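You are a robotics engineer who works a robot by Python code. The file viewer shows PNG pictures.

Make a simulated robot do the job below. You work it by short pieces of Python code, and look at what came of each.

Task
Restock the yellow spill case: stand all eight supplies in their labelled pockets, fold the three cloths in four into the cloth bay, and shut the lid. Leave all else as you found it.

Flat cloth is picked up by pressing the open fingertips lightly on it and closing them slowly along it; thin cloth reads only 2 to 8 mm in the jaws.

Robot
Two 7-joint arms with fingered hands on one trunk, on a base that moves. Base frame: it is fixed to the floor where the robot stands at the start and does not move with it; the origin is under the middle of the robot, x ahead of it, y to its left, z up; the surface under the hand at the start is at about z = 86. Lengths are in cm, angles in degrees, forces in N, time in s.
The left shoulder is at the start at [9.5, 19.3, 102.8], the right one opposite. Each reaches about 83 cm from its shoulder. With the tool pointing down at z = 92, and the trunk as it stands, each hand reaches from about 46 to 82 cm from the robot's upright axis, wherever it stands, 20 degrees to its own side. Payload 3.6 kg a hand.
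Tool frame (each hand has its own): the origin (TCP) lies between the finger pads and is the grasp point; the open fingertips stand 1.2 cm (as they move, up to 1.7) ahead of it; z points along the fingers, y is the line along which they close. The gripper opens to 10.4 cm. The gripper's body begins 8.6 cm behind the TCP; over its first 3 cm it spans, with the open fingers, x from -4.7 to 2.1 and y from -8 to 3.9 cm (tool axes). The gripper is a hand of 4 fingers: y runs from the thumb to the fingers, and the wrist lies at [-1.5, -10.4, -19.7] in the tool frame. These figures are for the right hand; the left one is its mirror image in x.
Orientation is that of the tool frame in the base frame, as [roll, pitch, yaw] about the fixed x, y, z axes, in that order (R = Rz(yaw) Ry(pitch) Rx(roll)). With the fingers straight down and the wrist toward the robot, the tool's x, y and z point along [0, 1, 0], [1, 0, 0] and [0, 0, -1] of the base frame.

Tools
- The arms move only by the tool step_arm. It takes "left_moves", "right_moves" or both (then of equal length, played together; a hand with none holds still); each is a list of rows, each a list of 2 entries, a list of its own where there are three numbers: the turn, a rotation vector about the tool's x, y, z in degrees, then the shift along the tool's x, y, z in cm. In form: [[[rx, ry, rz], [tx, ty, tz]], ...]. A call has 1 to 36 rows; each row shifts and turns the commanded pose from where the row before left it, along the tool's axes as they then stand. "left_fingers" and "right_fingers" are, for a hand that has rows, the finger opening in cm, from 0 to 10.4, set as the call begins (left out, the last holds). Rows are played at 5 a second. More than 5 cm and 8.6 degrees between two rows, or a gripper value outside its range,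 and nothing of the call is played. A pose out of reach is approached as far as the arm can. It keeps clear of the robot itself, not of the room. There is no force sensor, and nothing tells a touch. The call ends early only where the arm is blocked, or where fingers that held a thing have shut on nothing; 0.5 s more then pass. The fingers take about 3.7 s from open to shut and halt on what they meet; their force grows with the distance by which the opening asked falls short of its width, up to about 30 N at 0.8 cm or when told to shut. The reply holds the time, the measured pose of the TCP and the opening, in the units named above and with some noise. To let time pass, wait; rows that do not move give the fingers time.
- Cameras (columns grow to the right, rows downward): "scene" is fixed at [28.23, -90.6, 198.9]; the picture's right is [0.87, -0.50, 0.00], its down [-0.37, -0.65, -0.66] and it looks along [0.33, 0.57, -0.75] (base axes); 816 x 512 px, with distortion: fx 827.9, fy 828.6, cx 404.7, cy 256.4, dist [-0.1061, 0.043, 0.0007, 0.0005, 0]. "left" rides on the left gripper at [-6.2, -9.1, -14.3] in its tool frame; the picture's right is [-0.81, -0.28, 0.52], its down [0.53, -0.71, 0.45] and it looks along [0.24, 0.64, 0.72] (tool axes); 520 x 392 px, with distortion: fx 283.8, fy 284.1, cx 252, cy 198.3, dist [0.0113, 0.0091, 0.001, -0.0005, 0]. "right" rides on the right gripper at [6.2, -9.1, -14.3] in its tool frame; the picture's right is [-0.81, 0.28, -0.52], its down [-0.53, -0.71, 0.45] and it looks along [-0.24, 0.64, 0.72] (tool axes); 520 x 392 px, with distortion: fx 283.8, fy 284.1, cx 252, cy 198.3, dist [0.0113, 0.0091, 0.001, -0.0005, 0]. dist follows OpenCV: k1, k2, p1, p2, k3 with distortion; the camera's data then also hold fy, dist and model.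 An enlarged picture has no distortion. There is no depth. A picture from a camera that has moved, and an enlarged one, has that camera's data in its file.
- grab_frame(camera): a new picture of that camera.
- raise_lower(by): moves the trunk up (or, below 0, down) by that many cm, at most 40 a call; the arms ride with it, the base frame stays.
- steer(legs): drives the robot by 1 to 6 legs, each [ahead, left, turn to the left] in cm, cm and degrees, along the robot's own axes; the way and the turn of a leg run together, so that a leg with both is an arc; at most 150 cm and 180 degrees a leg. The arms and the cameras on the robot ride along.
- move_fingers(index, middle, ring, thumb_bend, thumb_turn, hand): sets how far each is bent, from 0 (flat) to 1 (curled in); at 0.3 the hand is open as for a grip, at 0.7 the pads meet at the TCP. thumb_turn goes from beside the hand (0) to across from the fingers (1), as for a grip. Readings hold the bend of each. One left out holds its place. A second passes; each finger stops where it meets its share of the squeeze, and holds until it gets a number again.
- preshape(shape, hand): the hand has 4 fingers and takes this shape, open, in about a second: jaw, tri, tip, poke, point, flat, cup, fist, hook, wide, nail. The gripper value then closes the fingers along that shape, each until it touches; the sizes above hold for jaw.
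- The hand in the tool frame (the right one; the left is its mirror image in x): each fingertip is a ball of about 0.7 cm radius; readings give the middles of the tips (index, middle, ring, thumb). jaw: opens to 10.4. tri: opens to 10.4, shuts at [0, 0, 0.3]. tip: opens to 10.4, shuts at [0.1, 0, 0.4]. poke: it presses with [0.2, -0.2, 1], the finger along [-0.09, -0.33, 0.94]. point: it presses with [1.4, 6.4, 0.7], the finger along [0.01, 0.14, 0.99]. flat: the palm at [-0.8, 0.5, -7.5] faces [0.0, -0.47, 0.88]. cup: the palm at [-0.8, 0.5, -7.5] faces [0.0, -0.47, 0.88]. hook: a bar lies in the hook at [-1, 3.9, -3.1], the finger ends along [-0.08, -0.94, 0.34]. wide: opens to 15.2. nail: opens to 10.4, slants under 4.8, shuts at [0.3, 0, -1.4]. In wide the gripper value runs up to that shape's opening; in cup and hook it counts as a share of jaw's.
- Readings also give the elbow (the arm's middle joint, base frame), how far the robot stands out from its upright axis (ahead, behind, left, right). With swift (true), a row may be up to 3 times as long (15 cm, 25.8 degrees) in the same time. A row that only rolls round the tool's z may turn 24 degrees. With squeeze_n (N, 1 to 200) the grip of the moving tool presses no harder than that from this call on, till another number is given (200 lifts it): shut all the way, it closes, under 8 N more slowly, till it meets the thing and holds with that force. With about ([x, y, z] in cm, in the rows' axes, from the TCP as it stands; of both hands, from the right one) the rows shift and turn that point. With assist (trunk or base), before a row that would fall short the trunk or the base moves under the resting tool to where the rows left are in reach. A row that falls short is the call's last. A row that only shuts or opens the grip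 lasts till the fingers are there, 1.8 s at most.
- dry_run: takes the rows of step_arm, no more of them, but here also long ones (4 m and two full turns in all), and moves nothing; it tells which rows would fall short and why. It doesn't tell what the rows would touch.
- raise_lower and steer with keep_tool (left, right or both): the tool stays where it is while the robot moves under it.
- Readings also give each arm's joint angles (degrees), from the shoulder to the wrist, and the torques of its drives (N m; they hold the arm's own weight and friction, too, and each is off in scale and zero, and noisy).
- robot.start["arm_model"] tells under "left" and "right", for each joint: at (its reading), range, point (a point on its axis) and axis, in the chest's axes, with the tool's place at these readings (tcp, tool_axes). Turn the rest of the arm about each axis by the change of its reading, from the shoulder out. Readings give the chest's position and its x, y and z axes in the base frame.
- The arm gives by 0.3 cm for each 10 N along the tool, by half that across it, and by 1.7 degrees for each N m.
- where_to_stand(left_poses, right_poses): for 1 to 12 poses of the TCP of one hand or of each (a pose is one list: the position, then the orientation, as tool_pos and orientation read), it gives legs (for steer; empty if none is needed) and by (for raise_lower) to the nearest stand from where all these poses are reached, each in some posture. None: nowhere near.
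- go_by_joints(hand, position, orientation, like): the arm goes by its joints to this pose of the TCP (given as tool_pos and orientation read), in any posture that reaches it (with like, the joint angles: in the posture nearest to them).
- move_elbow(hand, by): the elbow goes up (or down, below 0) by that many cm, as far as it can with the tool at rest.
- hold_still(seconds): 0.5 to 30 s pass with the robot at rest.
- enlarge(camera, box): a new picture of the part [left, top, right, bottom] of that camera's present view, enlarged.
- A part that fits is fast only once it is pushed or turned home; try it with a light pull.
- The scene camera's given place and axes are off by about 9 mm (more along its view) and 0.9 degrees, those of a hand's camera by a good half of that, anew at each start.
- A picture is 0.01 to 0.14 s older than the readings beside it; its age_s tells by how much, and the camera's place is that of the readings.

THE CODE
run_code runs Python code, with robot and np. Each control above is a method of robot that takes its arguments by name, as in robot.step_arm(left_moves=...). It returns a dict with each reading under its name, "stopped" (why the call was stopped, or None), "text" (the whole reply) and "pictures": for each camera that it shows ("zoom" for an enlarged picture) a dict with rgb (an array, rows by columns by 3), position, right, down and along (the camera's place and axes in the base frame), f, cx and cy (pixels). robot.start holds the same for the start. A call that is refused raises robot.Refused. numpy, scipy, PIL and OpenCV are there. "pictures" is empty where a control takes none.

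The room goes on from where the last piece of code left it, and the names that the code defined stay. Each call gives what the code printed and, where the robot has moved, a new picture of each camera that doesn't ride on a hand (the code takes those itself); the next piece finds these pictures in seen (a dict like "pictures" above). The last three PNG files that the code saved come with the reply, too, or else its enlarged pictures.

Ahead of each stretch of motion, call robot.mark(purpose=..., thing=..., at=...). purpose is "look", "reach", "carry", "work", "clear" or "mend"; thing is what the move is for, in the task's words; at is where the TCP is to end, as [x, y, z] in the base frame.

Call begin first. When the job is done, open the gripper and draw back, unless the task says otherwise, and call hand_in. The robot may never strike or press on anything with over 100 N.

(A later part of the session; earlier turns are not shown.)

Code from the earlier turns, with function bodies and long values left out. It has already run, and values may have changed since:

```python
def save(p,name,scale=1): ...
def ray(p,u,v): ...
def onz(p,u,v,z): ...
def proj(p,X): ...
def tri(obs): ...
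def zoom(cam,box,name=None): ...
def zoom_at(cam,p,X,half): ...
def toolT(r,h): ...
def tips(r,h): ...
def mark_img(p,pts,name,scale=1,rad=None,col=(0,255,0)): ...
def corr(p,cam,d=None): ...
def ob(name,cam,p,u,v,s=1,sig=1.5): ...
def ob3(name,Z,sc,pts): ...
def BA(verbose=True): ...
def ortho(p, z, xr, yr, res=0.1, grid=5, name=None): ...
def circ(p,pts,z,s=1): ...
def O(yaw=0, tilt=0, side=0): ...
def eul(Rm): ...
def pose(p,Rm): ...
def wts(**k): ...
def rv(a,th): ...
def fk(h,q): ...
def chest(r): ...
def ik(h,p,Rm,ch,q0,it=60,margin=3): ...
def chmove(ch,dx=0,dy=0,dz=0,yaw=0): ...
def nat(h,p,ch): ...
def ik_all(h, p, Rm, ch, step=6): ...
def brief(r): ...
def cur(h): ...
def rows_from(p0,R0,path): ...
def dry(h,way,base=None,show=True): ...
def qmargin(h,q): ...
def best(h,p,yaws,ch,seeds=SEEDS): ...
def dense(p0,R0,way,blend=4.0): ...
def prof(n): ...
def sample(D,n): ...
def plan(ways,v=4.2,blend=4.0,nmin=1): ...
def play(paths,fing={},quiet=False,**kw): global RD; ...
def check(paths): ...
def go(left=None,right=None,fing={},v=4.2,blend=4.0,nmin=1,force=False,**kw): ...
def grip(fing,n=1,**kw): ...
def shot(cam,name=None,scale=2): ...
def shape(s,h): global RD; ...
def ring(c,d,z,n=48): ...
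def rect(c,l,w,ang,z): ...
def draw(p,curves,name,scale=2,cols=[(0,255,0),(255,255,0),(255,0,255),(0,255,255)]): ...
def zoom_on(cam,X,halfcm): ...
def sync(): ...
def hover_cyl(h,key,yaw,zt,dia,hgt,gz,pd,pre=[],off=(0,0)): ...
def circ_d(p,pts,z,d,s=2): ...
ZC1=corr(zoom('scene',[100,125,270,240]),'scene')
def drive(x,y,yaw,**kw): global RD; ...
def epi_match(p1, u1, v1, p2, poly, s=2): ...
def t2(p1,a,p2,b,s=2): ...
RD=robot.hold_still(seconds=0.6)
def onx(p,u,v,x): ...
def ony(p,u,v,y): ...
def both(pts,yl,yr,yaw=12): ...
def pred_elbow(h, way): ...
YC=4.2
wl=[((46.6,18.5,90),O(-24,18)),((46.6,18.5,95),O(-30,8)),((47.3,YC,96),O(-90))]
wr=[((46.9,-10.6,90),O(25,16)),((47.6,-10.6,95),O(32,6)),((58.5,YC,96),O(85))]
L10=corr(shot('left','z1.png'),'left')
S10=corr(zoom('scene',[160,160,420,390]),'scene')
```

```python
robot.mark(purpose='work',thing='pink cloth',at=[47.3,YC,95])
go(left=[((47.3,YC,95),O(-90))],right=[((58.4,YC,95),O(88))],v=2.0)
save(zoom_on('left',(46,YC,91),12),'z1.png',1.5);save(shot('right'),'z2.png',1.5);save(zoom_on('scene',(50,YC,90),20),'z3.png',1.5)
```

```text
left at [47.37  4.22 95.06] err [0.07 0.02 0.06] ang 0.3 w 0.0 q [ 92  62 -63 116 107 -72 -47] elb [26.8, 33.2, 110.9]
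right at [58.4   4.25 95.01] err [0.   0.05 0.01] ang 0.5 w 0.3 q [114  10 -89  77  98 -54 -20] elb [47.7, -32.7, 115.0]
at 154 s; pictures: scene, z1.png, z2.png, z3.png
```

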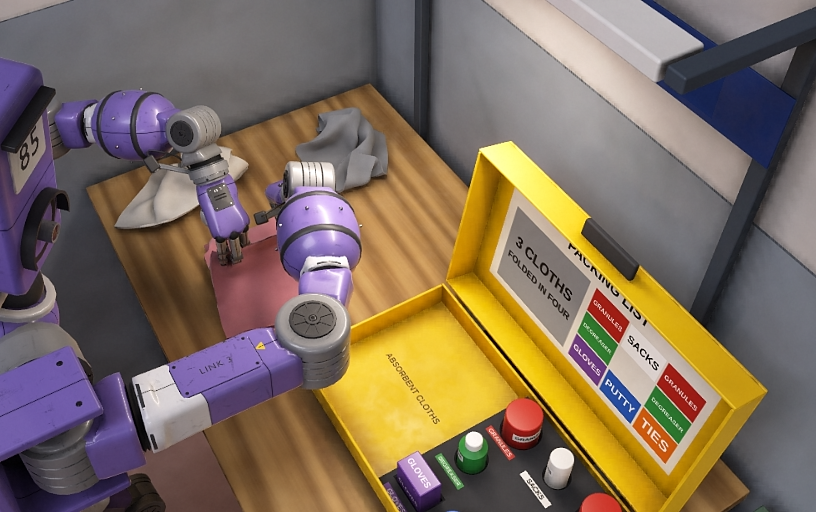

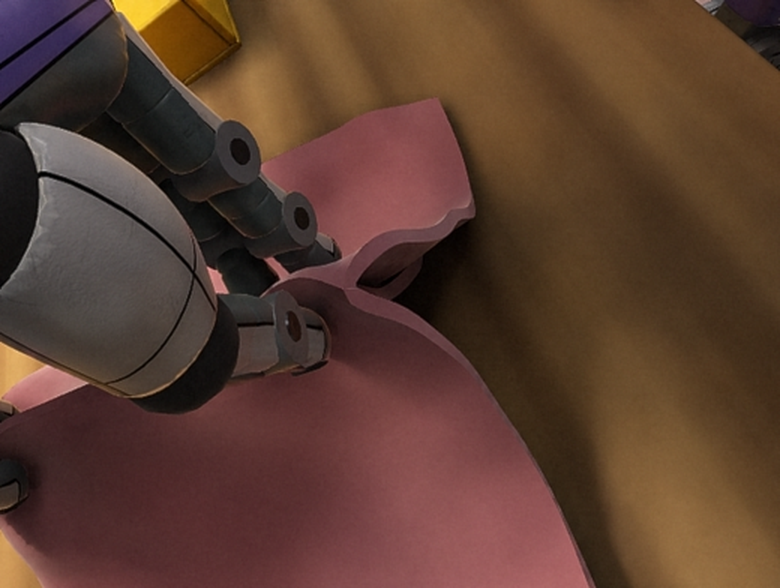

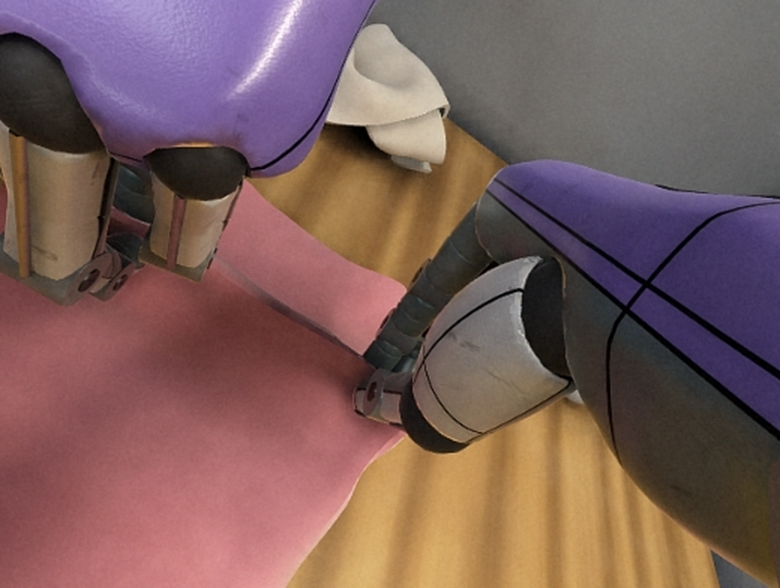

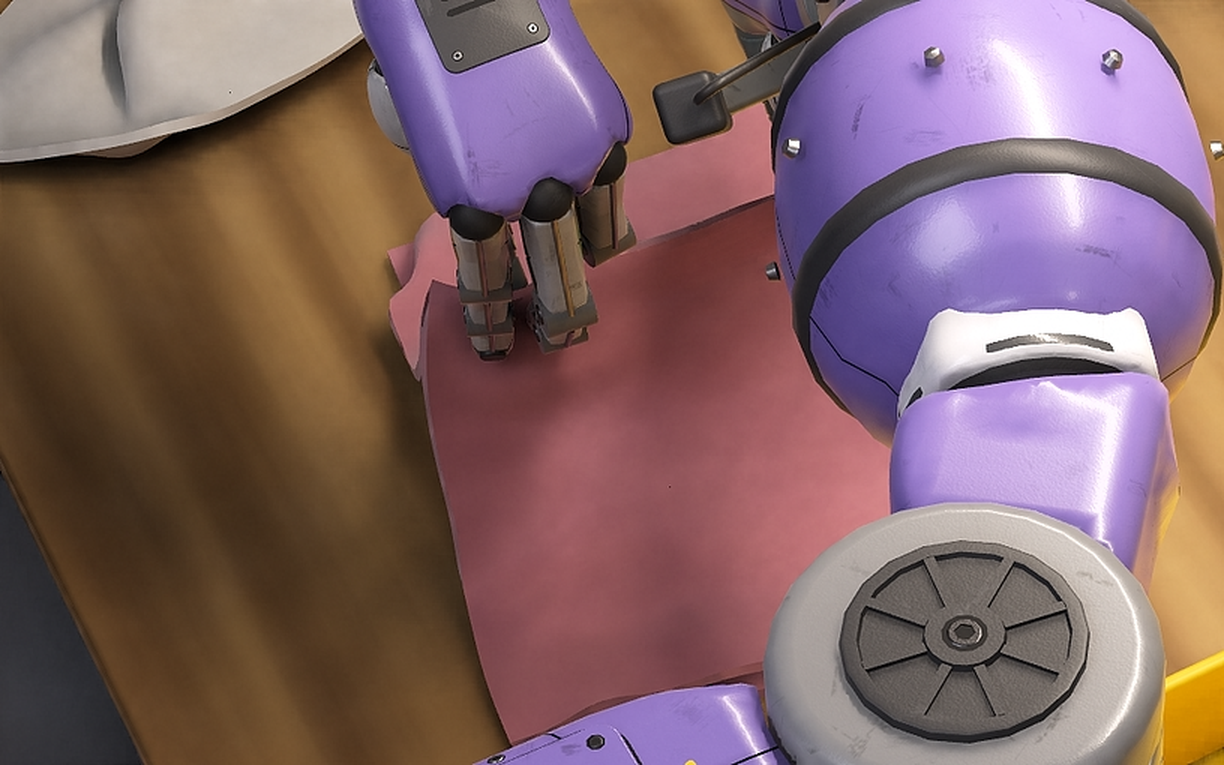

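```python
z=zoom_on('left',(45,YC-1,91),5);z['rgb']=np.clip((z['rgb']/255.)**0.6*255,0,255).astype(np.uint8)
draw(z,[np.array([[45.3,y,86.4] for y in np.linspace(-12,12,10)]),np.array([[45.3,YC,z_] for z_ in np.linspace(86,95,10)])],'z1.png',2)
z=zoom_on('scene',(45,6,90),8);z['rgb']=np.clip((z['rgb']/255.)**0.7*255,0,255).astype(np.uint8)
draw(z,[np.array([[45.3,y,86.4] for y in np.linspace(-12,21,10)])],'z2.png',1.3)
```

```text
at 154 s; pictures: z1.png, z2.png
```

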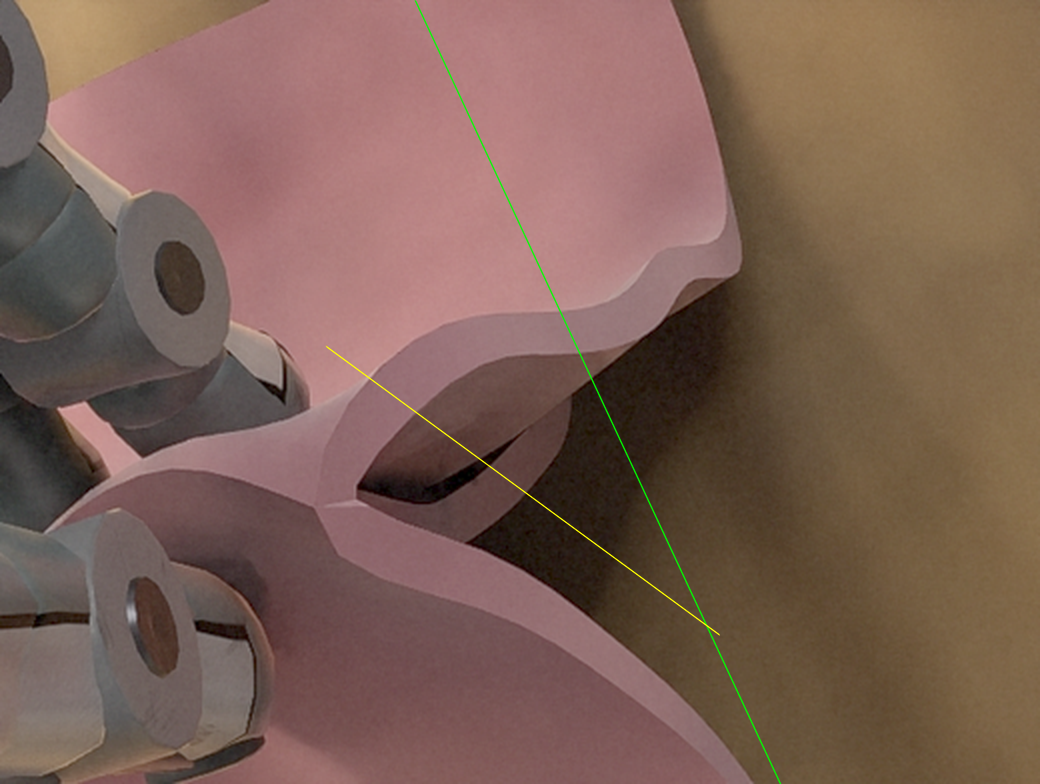

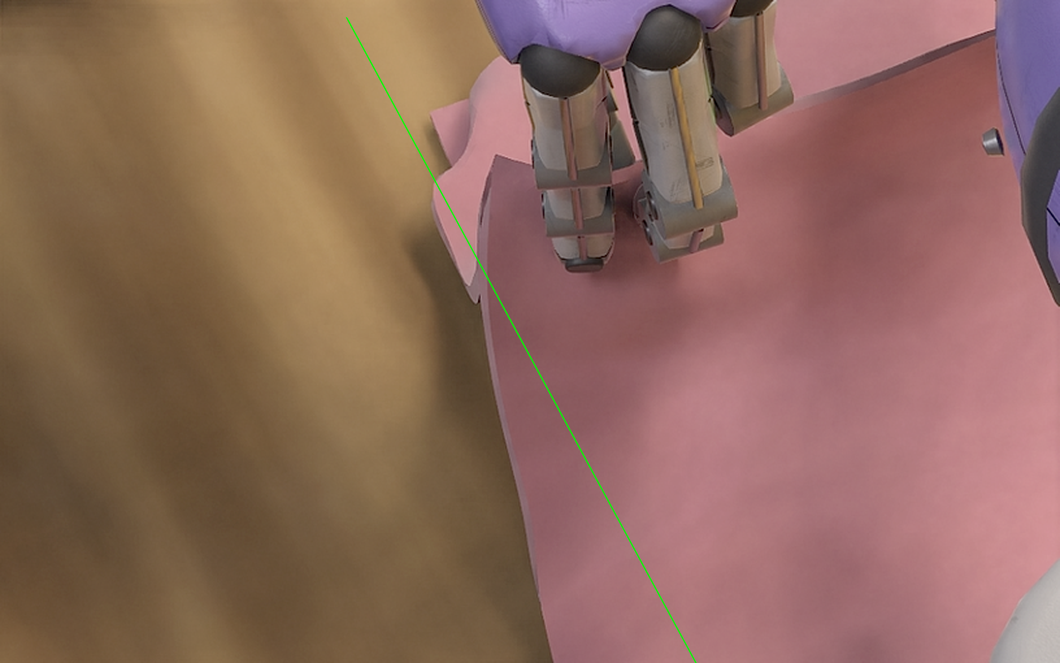

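```python
robot.mark(purpose='carry',thing='pink cloth',at=[58.5,-21.5,89.5])
go(left=[((47.3,YC,104),O(-90)),((49,0,111),O(-90))],right=[((58.4,YC,104),O(88)),((60.2,0,111),O(88))],v=2.6)
z=zoom_on('left',(48,0,102),13);z['rgb']=np.clip((z['rgb']/255.)**0.7*255,0,255).astype(np.uint8);save(z,'z1.png',1.5);save(shot('right'),'z2.png',1.5);save(zoom_on('scene',(52,0,100),20),'z3.png',1.5)
```

```text
left at [ 49.02   0.04 111.17] err [0.02 0.04 0.17] ang 0.2 w 0.0 q [112  49 -57 108 116 -87 -31] elb [33.5, 29.4, 116.9]
right at [ 60.23   0.05 111.03] err [0.03 0.05 0.03] ang 0.5 w 0.3 q [126  13 -78  72 108 -71 -22] elb [47.2, -34.4, 122.7]
at 157 s; pictures: scene, z1.png, z2.png, z3.png
```

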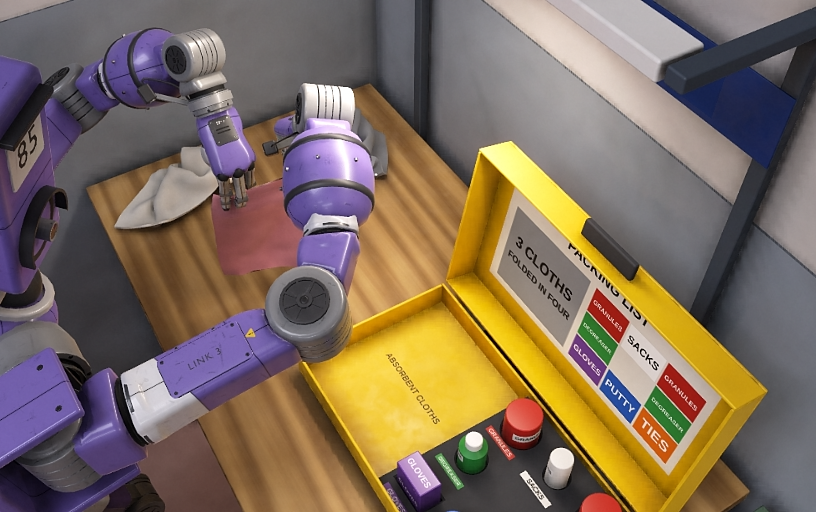

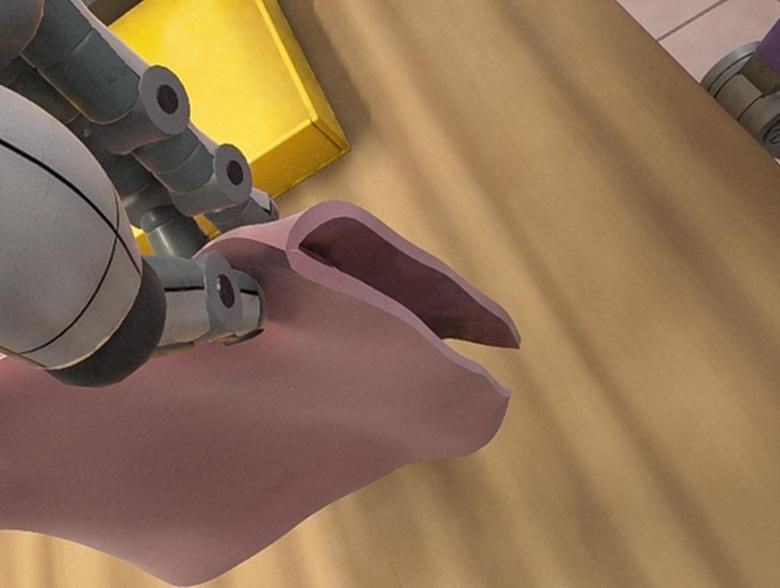

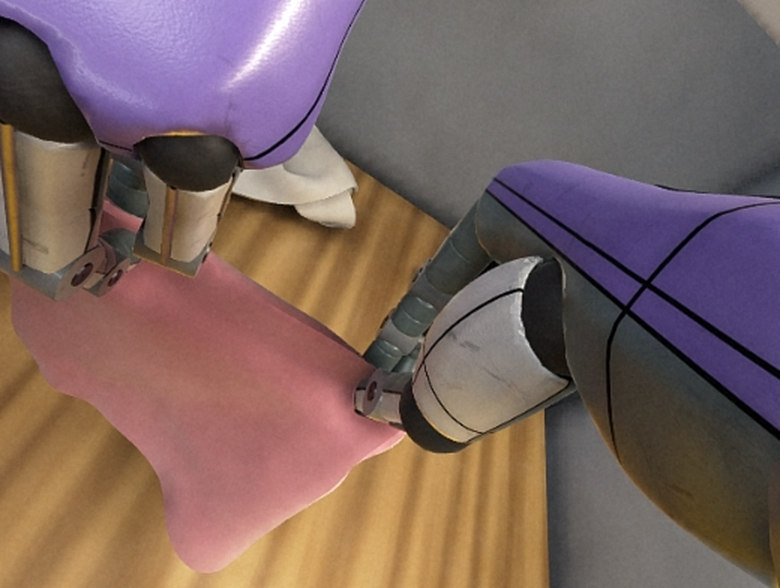

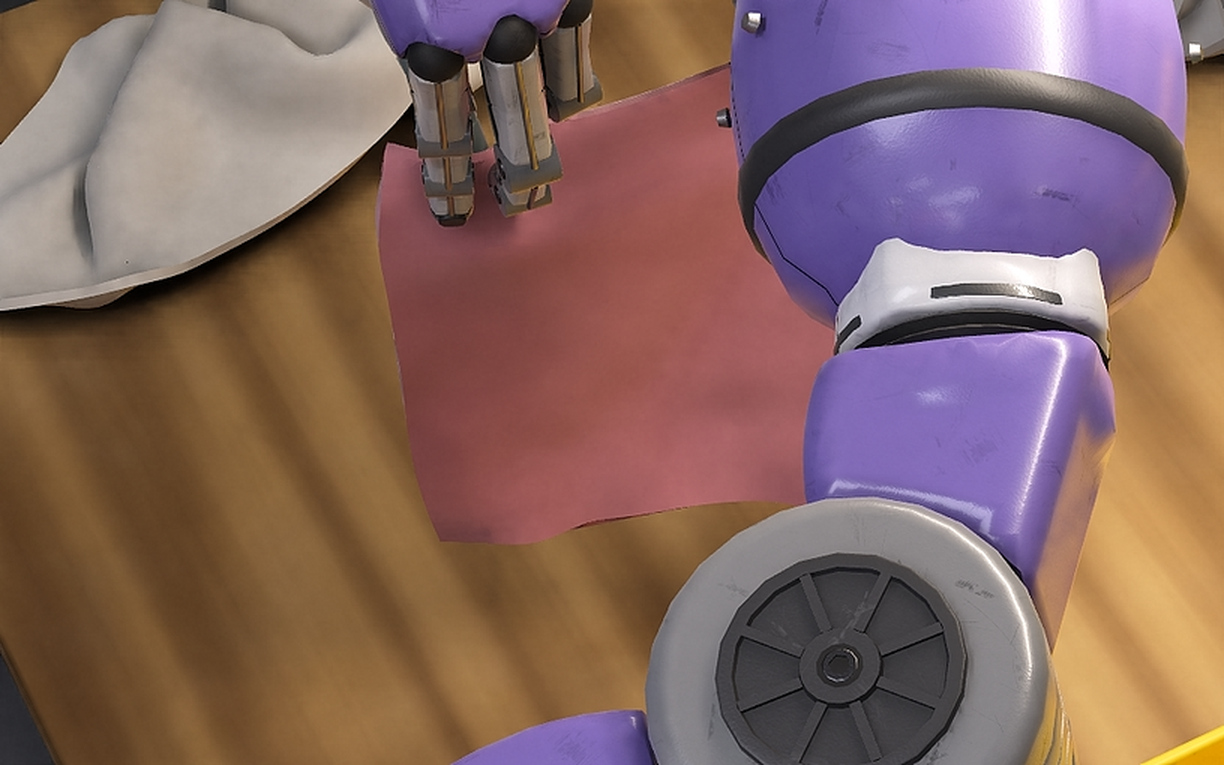

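```python
def pair(pts,xl,xr,yl=-90,yr=88):
    return dict(left=[((xl,y,z),O(yl,t)) for y,z,t in pts],right=[((xr,y,z),O(yr,-t)) for y,z,t in pts])
W=pair([(-20,109,0),(-36.5,107,0),(-37.5,103,0),(-34,99.3,0),(-28,94,8),(-22,89.9,15)],58.6,69.7)
print(check(plan(W,v=2.8,blend=2.5)))
```

```text
True
at 159 s; pictures: scene
```

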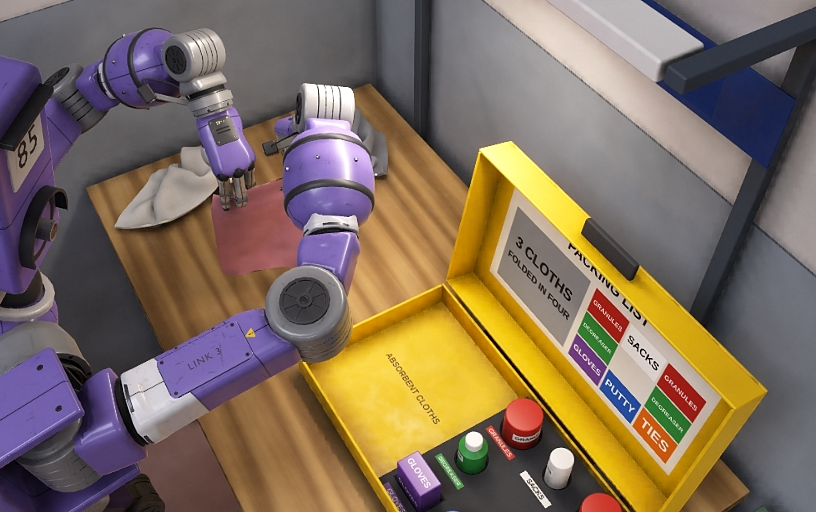

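```python
W=pair([(-20,109,0),(-36.5,107,0),(-37.8,103,0),(-34.5,99.3,0),(-28.5,94.2,5),(-22.8,90.0,10)],58.6,69.7)
go(**W,v=2.8,blend=2.5)
save(shot('left'),'z1.png',1.5);save(shot('right'),'z2.png',1.5);save(zoom_on('scene',(64,-29,88),20),'z3.png',1.5)
```

```text
left at [ 58.59 -22.89  90.15] err [-0.01 -0.09  0.15] ang 0.3 w 0.0 q [105  16 -88  79 109 -48 -45] elb [42.5, 13.9, 110.3]
right at [ 69.57 -22.84  89.98] err [-0.13 -0.04 -0.02] ang 0.4 w 0.3 q [108  31 -83  61 104 -72 -57] elb [45.4, -43.7, 112.9]
at 164 s; pictures: scene, z1.png, z2.png, z3.png
```

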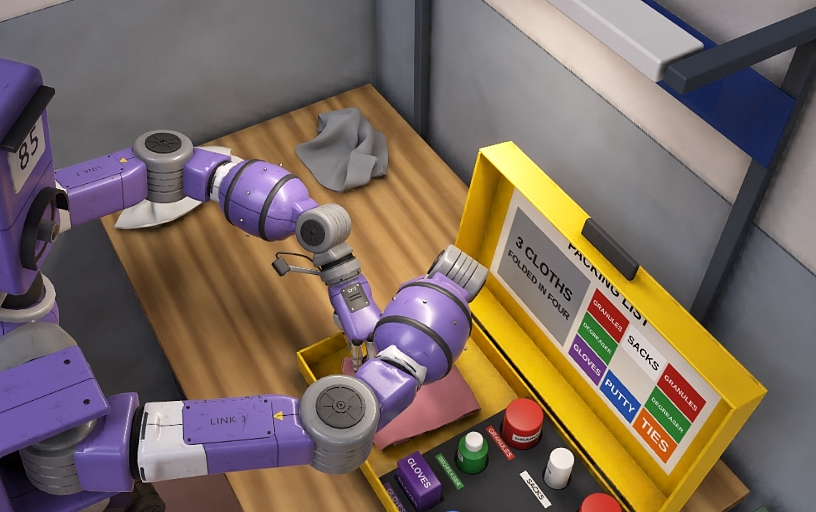

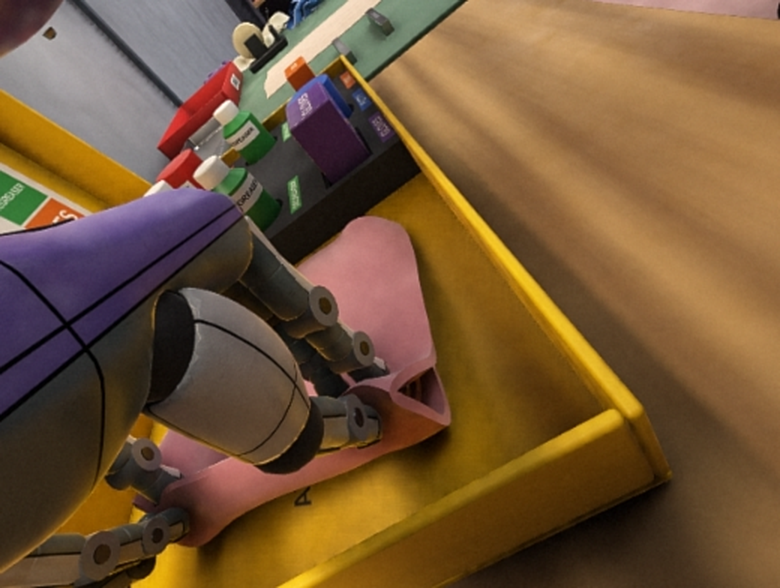

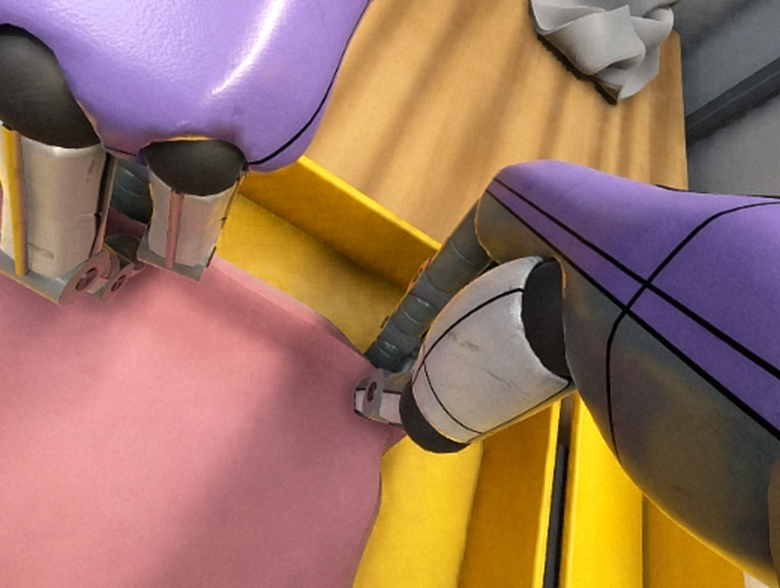

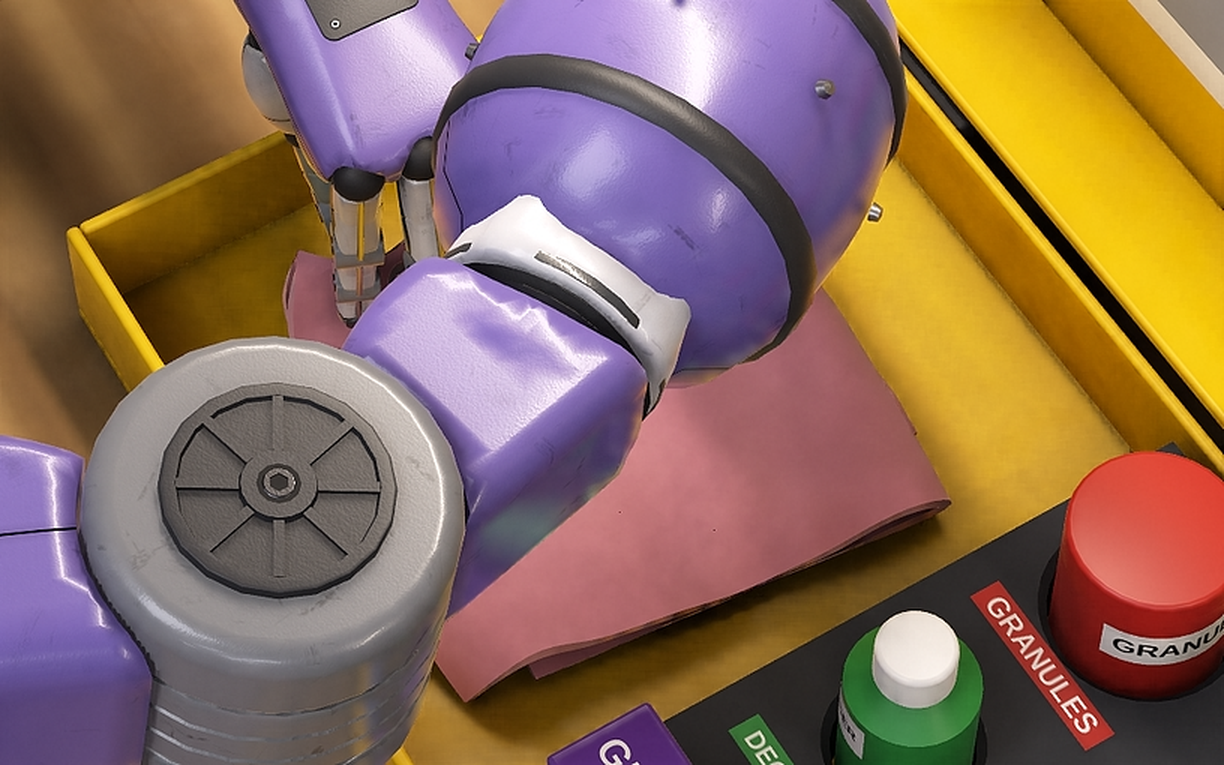

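```python
robot.mark(purpose='clear',thing='pink cloth',at=[58.6,-22.3,98])
grip({'left':3.0,'right':3.0})
go(left=[((58.6,-22.5,97),O(-90,5)),((55,-10,104),O(-50)),((52,16,104),O(20))],right=[((69.7,-22.3,97),O(88,-5)),((60,-22,105),O(55)),((56,-22,106),O(35))],v=4,blend=3)
save(shot('right'),'z2.png',1.5)
ZWs=zoom_on('scene',(64,-29,88),20);save(ZWs,'z3.png',1.2)
ZWl=corr(shot('left','z1.png'),'left')
```

```text
left at [ 58.57 -22.87  90.17] err [-0.03 -0.07  0.17] ang 0.2 w 2.92 q [105  16 -88  79 109 -48 -45] elb [42.6, 13.9, 110.3]
right at [ 69.56 -22.83  89.96] err [-0.14 -0.03 -0.04] ang 0.4 w 3.03 q [108  31 -83  61 104 -72 -57] elb [45.4, -43.7, 112.8]
left at [ 52.03  15.99 104.05] err [ 0.03 -0.01  0.05] ang 0.6 w 2.92 q [ 140   72 -101  131   67  -82   75] elb [22.2, 35.4, 121.5]
right at [ 55.95 -21.96 105.99] err [-0.05  0.04 -0.01] ang 0.5 w 3.03 q [126  57 -83 125  78 -70  42] elb [37.5, -55.6, 120.5]
at 170 s; pictures: scene, z2.png, z3.png, z1.png
```

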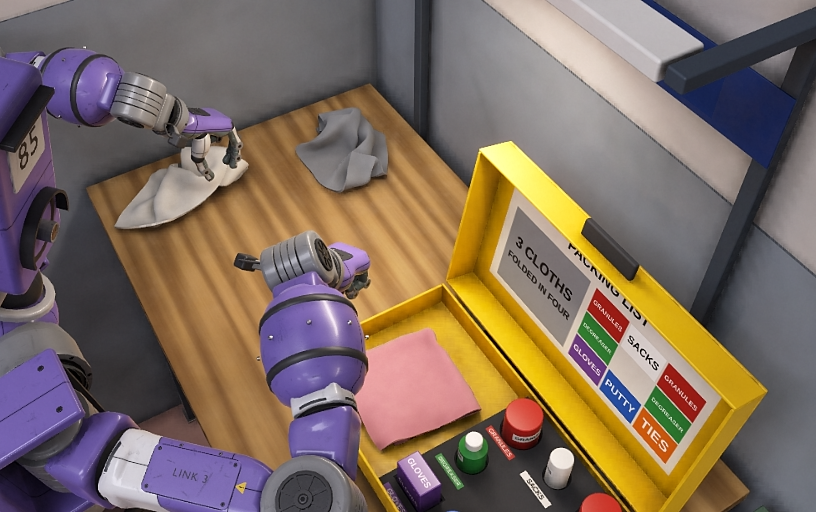

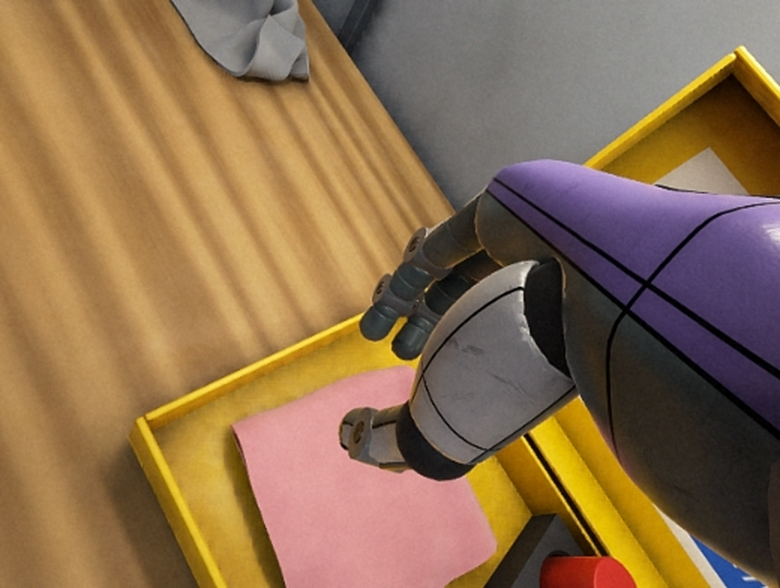

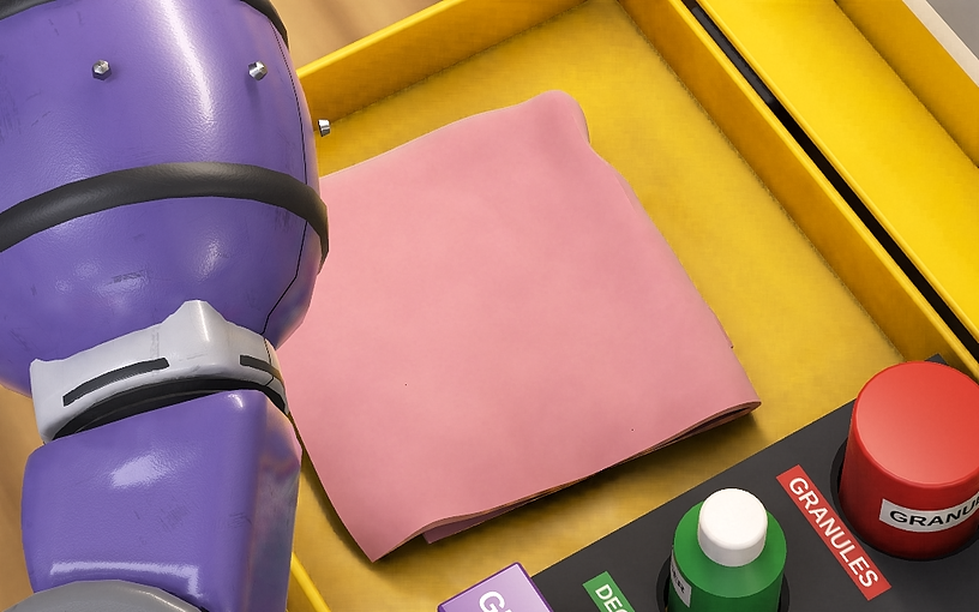

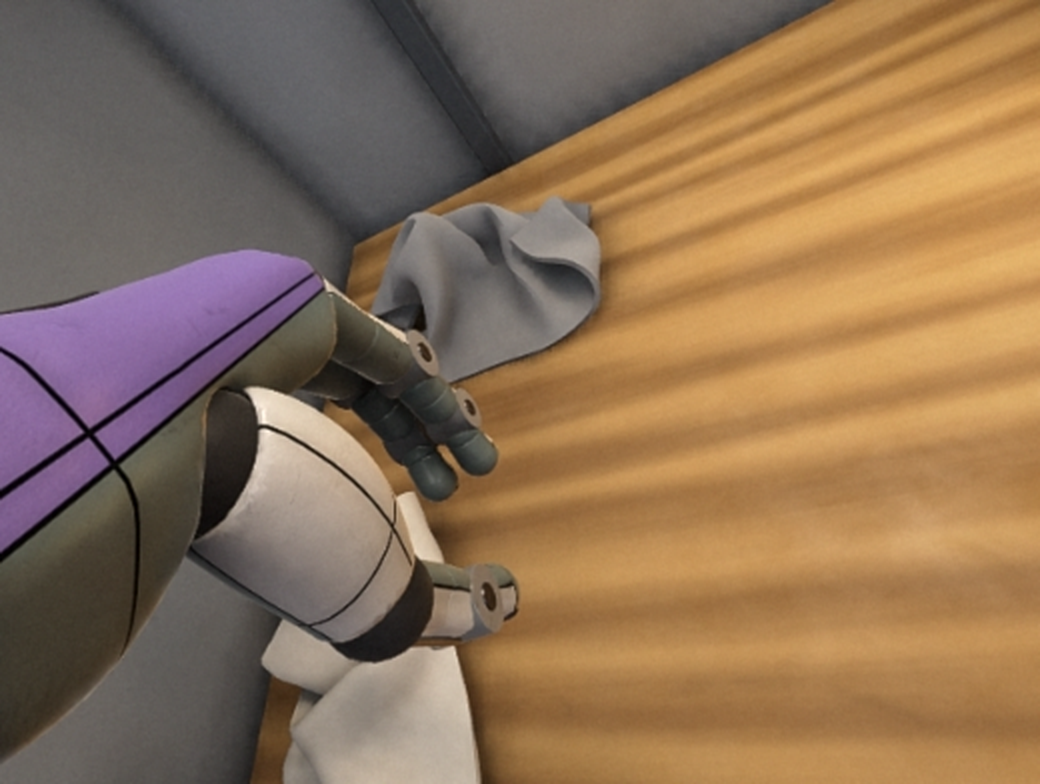

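```python
ZG1=zoom_on('left',(80,28,88),17);save(ZG1,'z1.png',2)
ZG2=zoom_on('right',(80,26,88),17);save(ZG2,'z2.png',2)
ZG3=corr(zoom('scene',[275,100,411,200]),'scene');save(ZG3,'z3.png',1.6)
```

```text
at 170 s; pictures: z1.png, z2.png, z3.png
```

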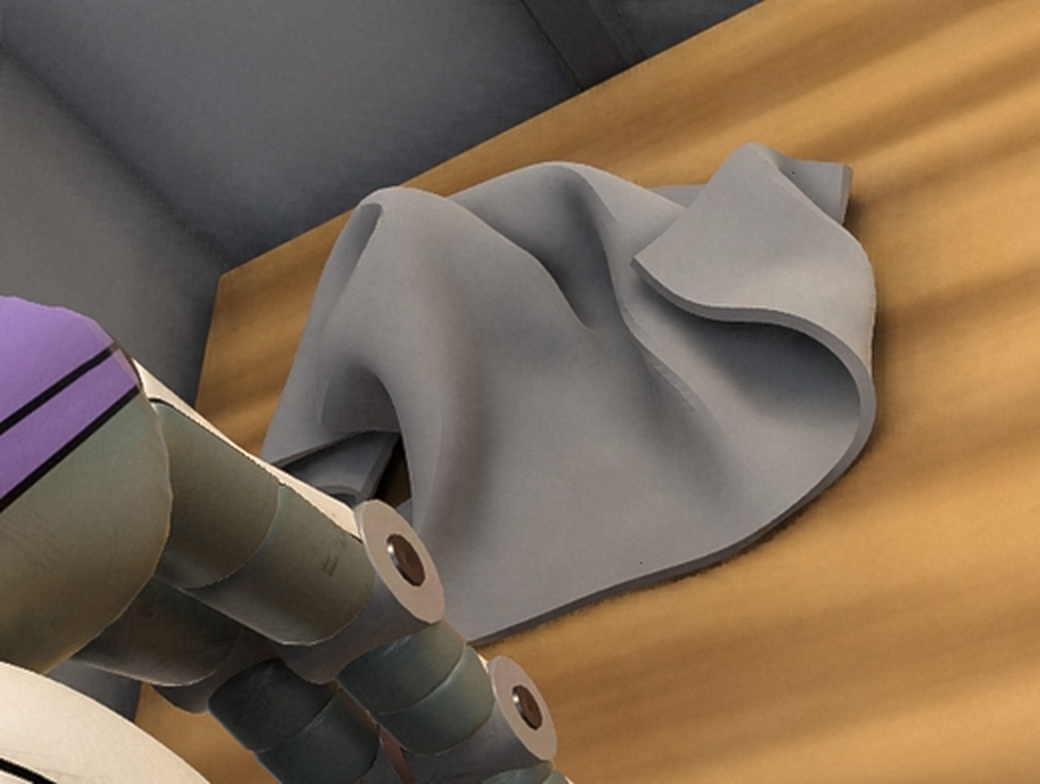

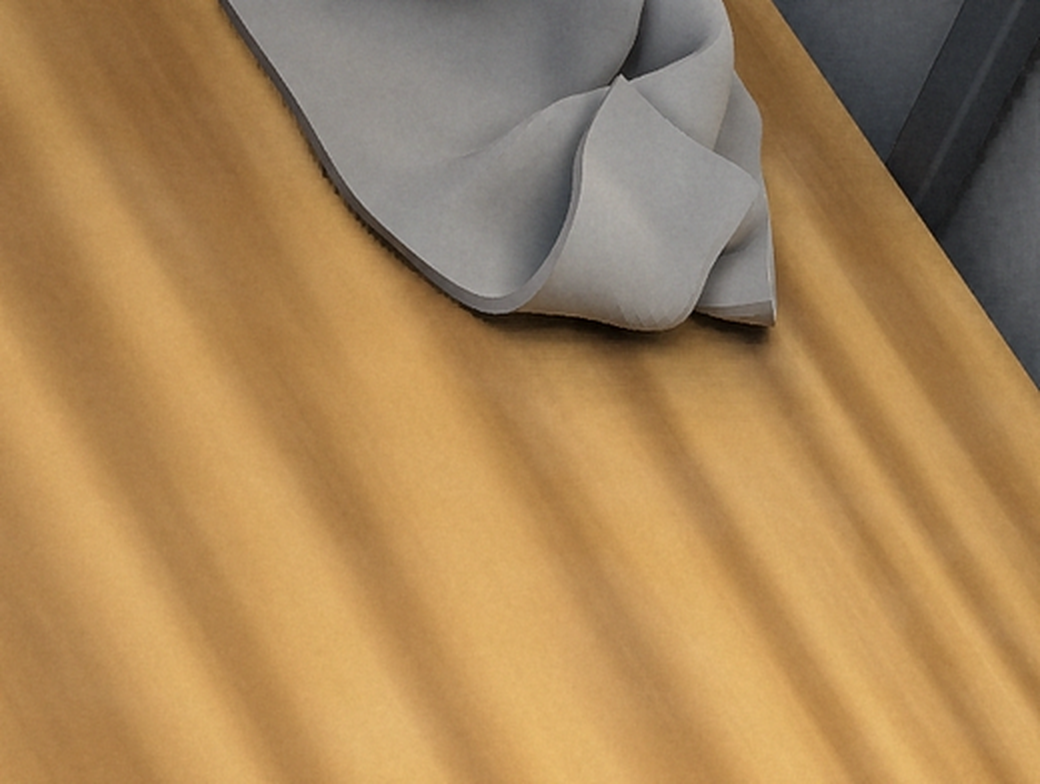

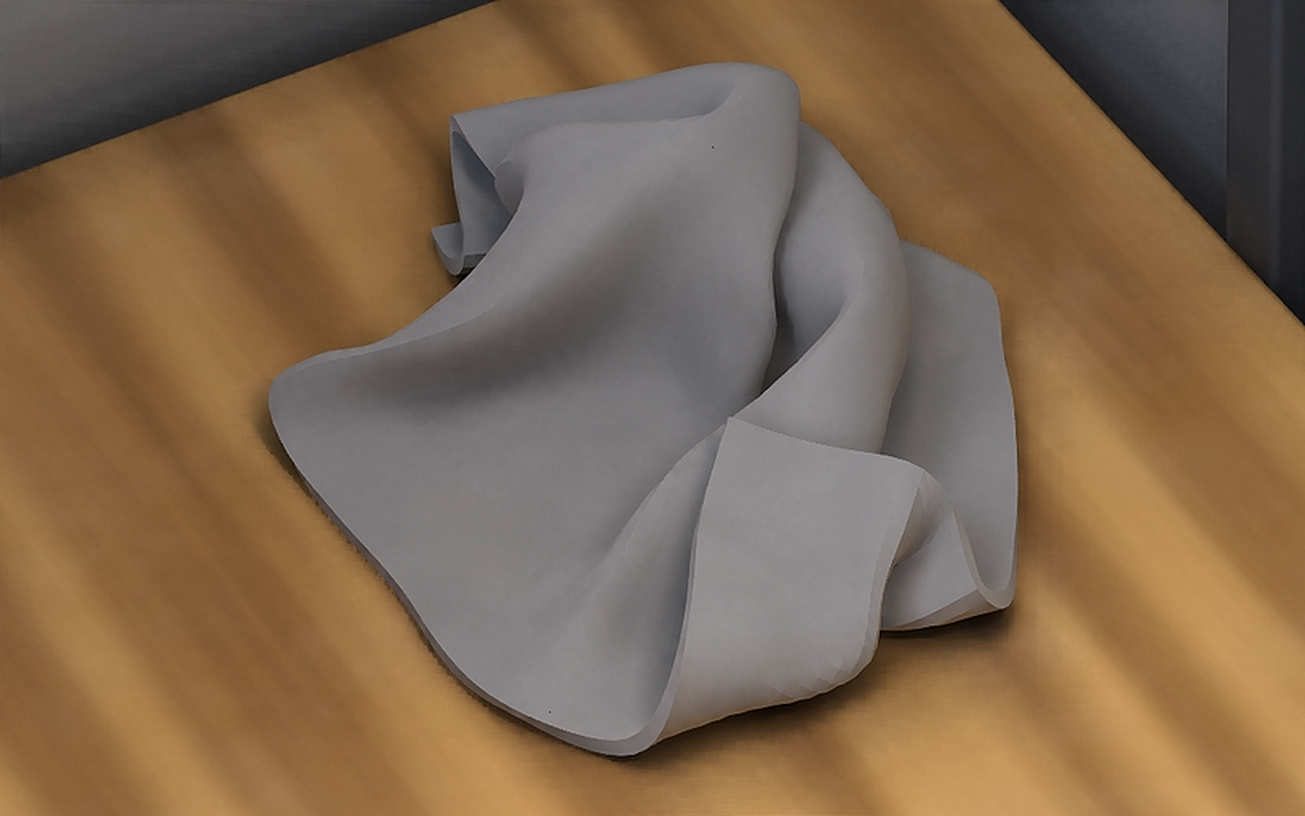

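```python
ZW=corr(zoom('scene',[100,150,236,240]),'scene')
C1=onz(ZC1,192/2,900/2,86.8);print(C1)
way=[((42,27,100),O(12)),((34.7,30.3,94),O(10))]
print(pred_elbow('left',way))
robot.mark(purpose='reach',thing='white cloth',at=[34.7,30.3,87.2])
go(left=way,fing={'left':2.6})
ZWl=zoom_on('left',(37,31,87),9);save(ZWl,'z1.png',2);save(ZW,'z2.png',1.5);save(shot('left'),'z3.png',2)
```

```text
[32.56 29.68 86.8 ]
[35.7 31.8]
left at [34.65 30.28 93.91] err [-0.05 -0.02 -0.09] ang 0.4 w 2.55 q [ 138  128 -109  138   68  -62   19] elb [-4.7, 30.6, 110.6]
at 172 s; pictures: scene, z1.png, z2.png, z3.png
```

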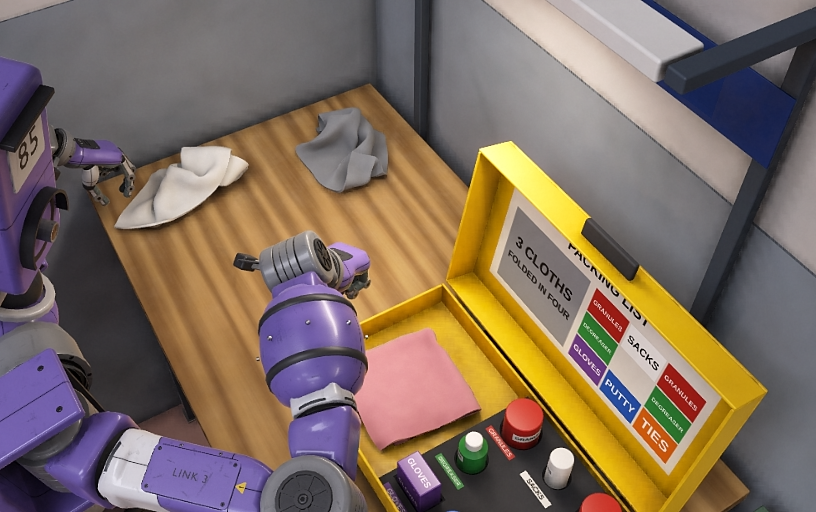

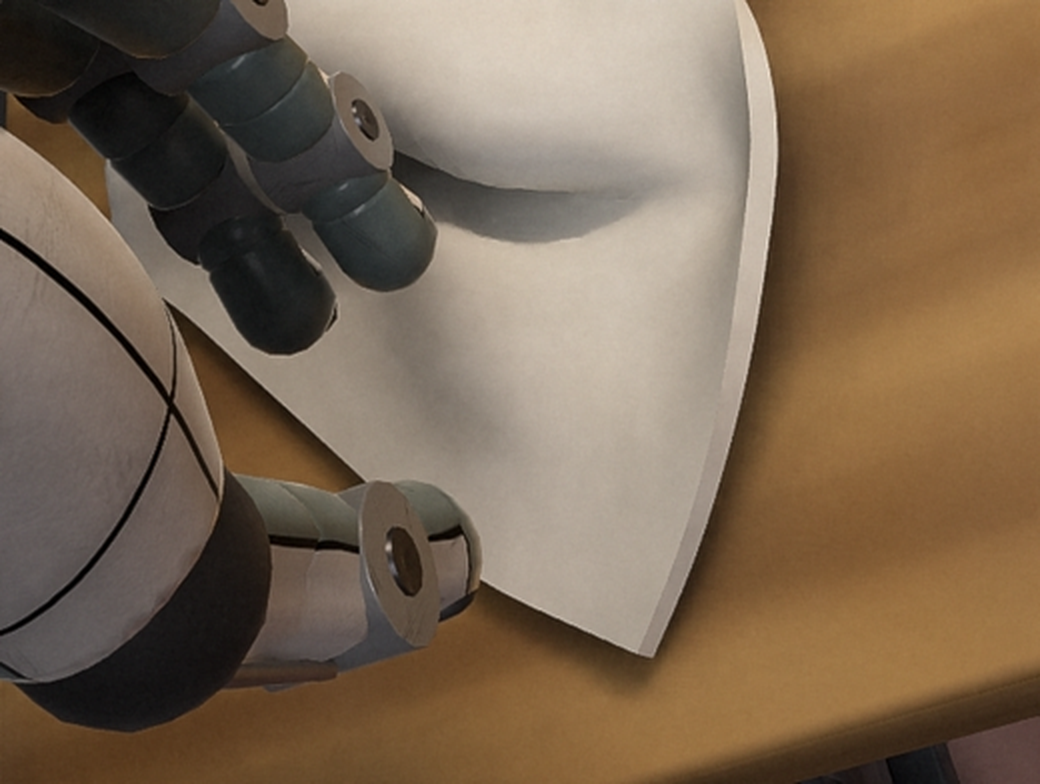

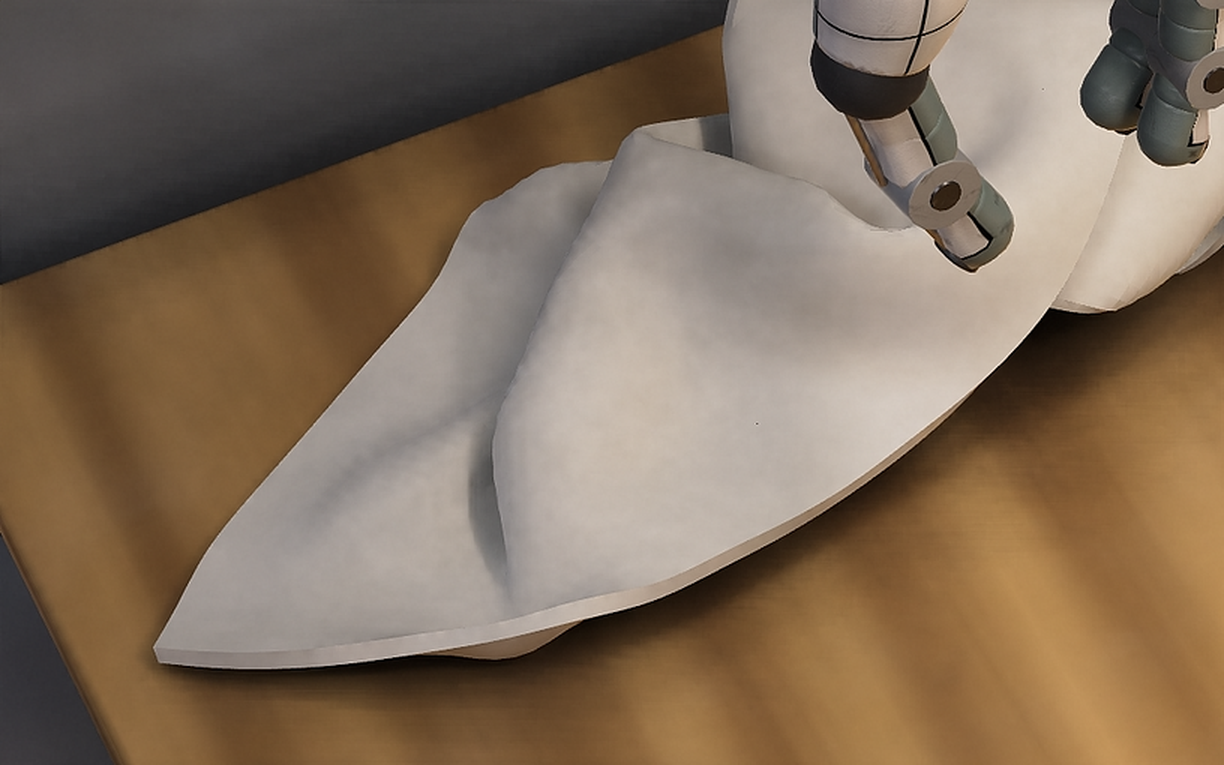

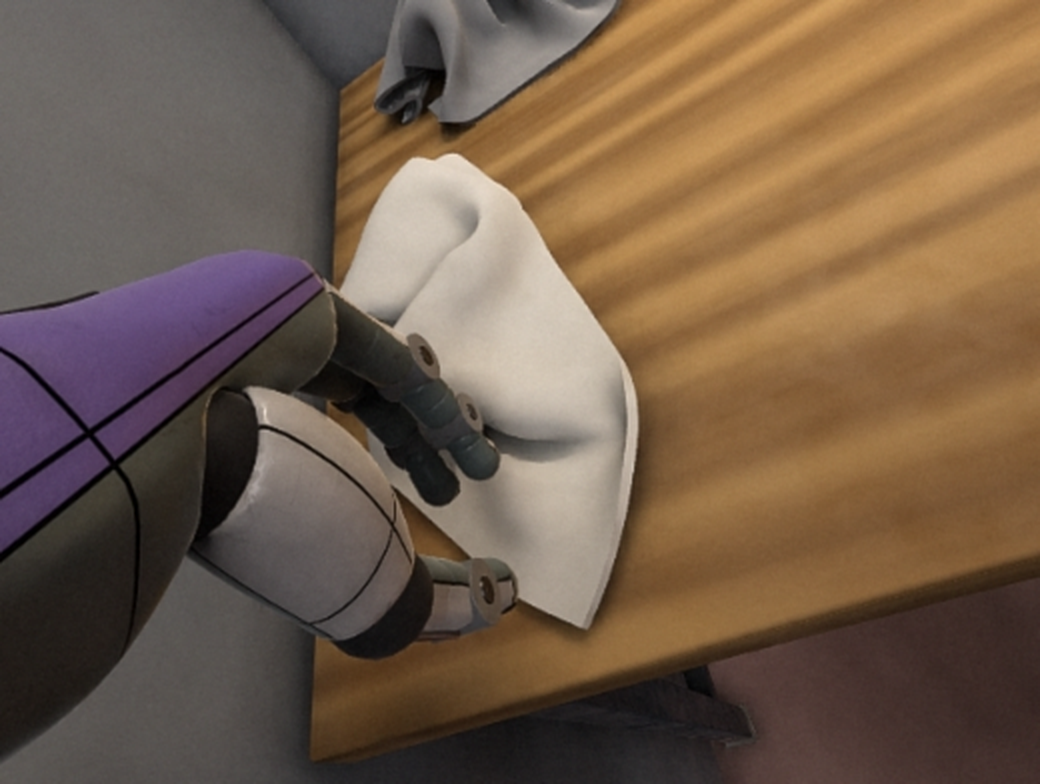

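```python
def t3(p1,a,s1,p2,b,s2):
    X,e=tri([(p1,(a[0]+.5)/s1-.5,(a[1]+.5)/s1-.5),(p2,(b[0]+.5)/s2-.5,(b[1]+.5)/s2-.5)]);return X,round(e[0],2)
def epi(p1,a,s1,p2,poly,s2):
    poly=np.array(poly,float);o=[]
    for i in range(len(poly)-1):
        for t in np.linspace(0,1,25):
            q=poly[i]*(1-t)+poly[i+1]*t;X,e=t3(p1,a,s1,p2,q,s2);o.append((e,X,q))
    return min(o,key=lambda b:b[0])
print('tip top',t3(ZWl,(640,655),2,ZW,(154,647),1.5),'tip bottom',t3(ZWl,(654,657),2,ZW,(158,662),1.5))
pr=[(154,647),(270,651),(400,637),(520,617),(650,586),(800,518)]
for uv in[(670,580),(700,480),(730,340),(748,200)]: print(epi(ZWl,uv,2,ZW,pr,1.5))
pl=[(154,647),(210,545),(330,408),(430,288),(470,212)]
for uv in[(560,618),(485,580),(350,475),(200,332)]: print(epi(ZWl,uv,2,ZW,pl,1.5))
```

```text
tip top (array([32.5 , 30.01, 86.57]), 0.08) tip bottom (array([32.48, 29.92, 86.2 ]), 0.05)
(0.0, array([33.19, 29.04, 87.14]), array([187.83, 648.17]))
(0.0, array([34.5 , 28.18, 87.17]), array([255.5, 650.5]))
(0.02, array([36.32, 27.02, 87.56]), array([345.83, 642.83]))
(0.0, array([38.44, 26.05, 87.77]), array([450.  , 628.67]))
(0.02, array([33.36, 31.29, 86.32]), array([175.  , 608.75]))
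(0.01, array([34.36, 32.57, 86.3 ]), array([203.  , 557.75]))
(0.01, array([37.12, 35.21, 86.01]), array([290.  , 453.67]))
(0.0, array([41.26, 38.44, 86.24]), array([417.5, 303. ]))
at 172 s; pictures: none, as the robot has not moved
```

```python
pW=np.array([32.5,30.0])+1.6*np.array([np.cos(.1),np.sin(.1)])
go(left=[((*pW,87.15),O(6))],v=2.2)
grip({'left':0},squeeze_n=25);print(RD['left_fingertips'])
way=[((pW[0]+1,pW[1]-0.5,93),O(6))]
robot.mark(purpose='work',thing='white cloth',at=[52,14,128])
go(left=way,v=2.5)
X=cur('left')[0];save(zoom_on('left',X,7),'z1.png',1.5);save(zoom_on('scene',X,10),'z2.png',1)
```

```text
left at [34.21 30.08 87.39] err [ 0.12 -0.08  0.24] ang 0.5 w 2.55 q [ 136  129 -122  134   62  -49   14] elb [-5.2, 30.1, 110.1]
left at [34.23 30.02 87.4 ] err [ 0.14 -0.14  0.25] ang 0.6 w 0.0 q [ 136  129 -122  134   62  -49   14] elb [-5.2, 30.1, 110.1]
[[-0.79, 0.11, 0.45], [0.92, 0.22, 0.35], [2.51, -0.65, -5.96], [0.07, 0.03, 0.09]]
left at [35.05 29.56 93.01] err [-0.04 -0.1   0.01] ang 0.4 w 0.0 q [ 137  127 -111  137   70  -59   16] elb [-4.4, 30.9, 111.0]
at 177 s; pictures: scene, z1.png, z2.png
```

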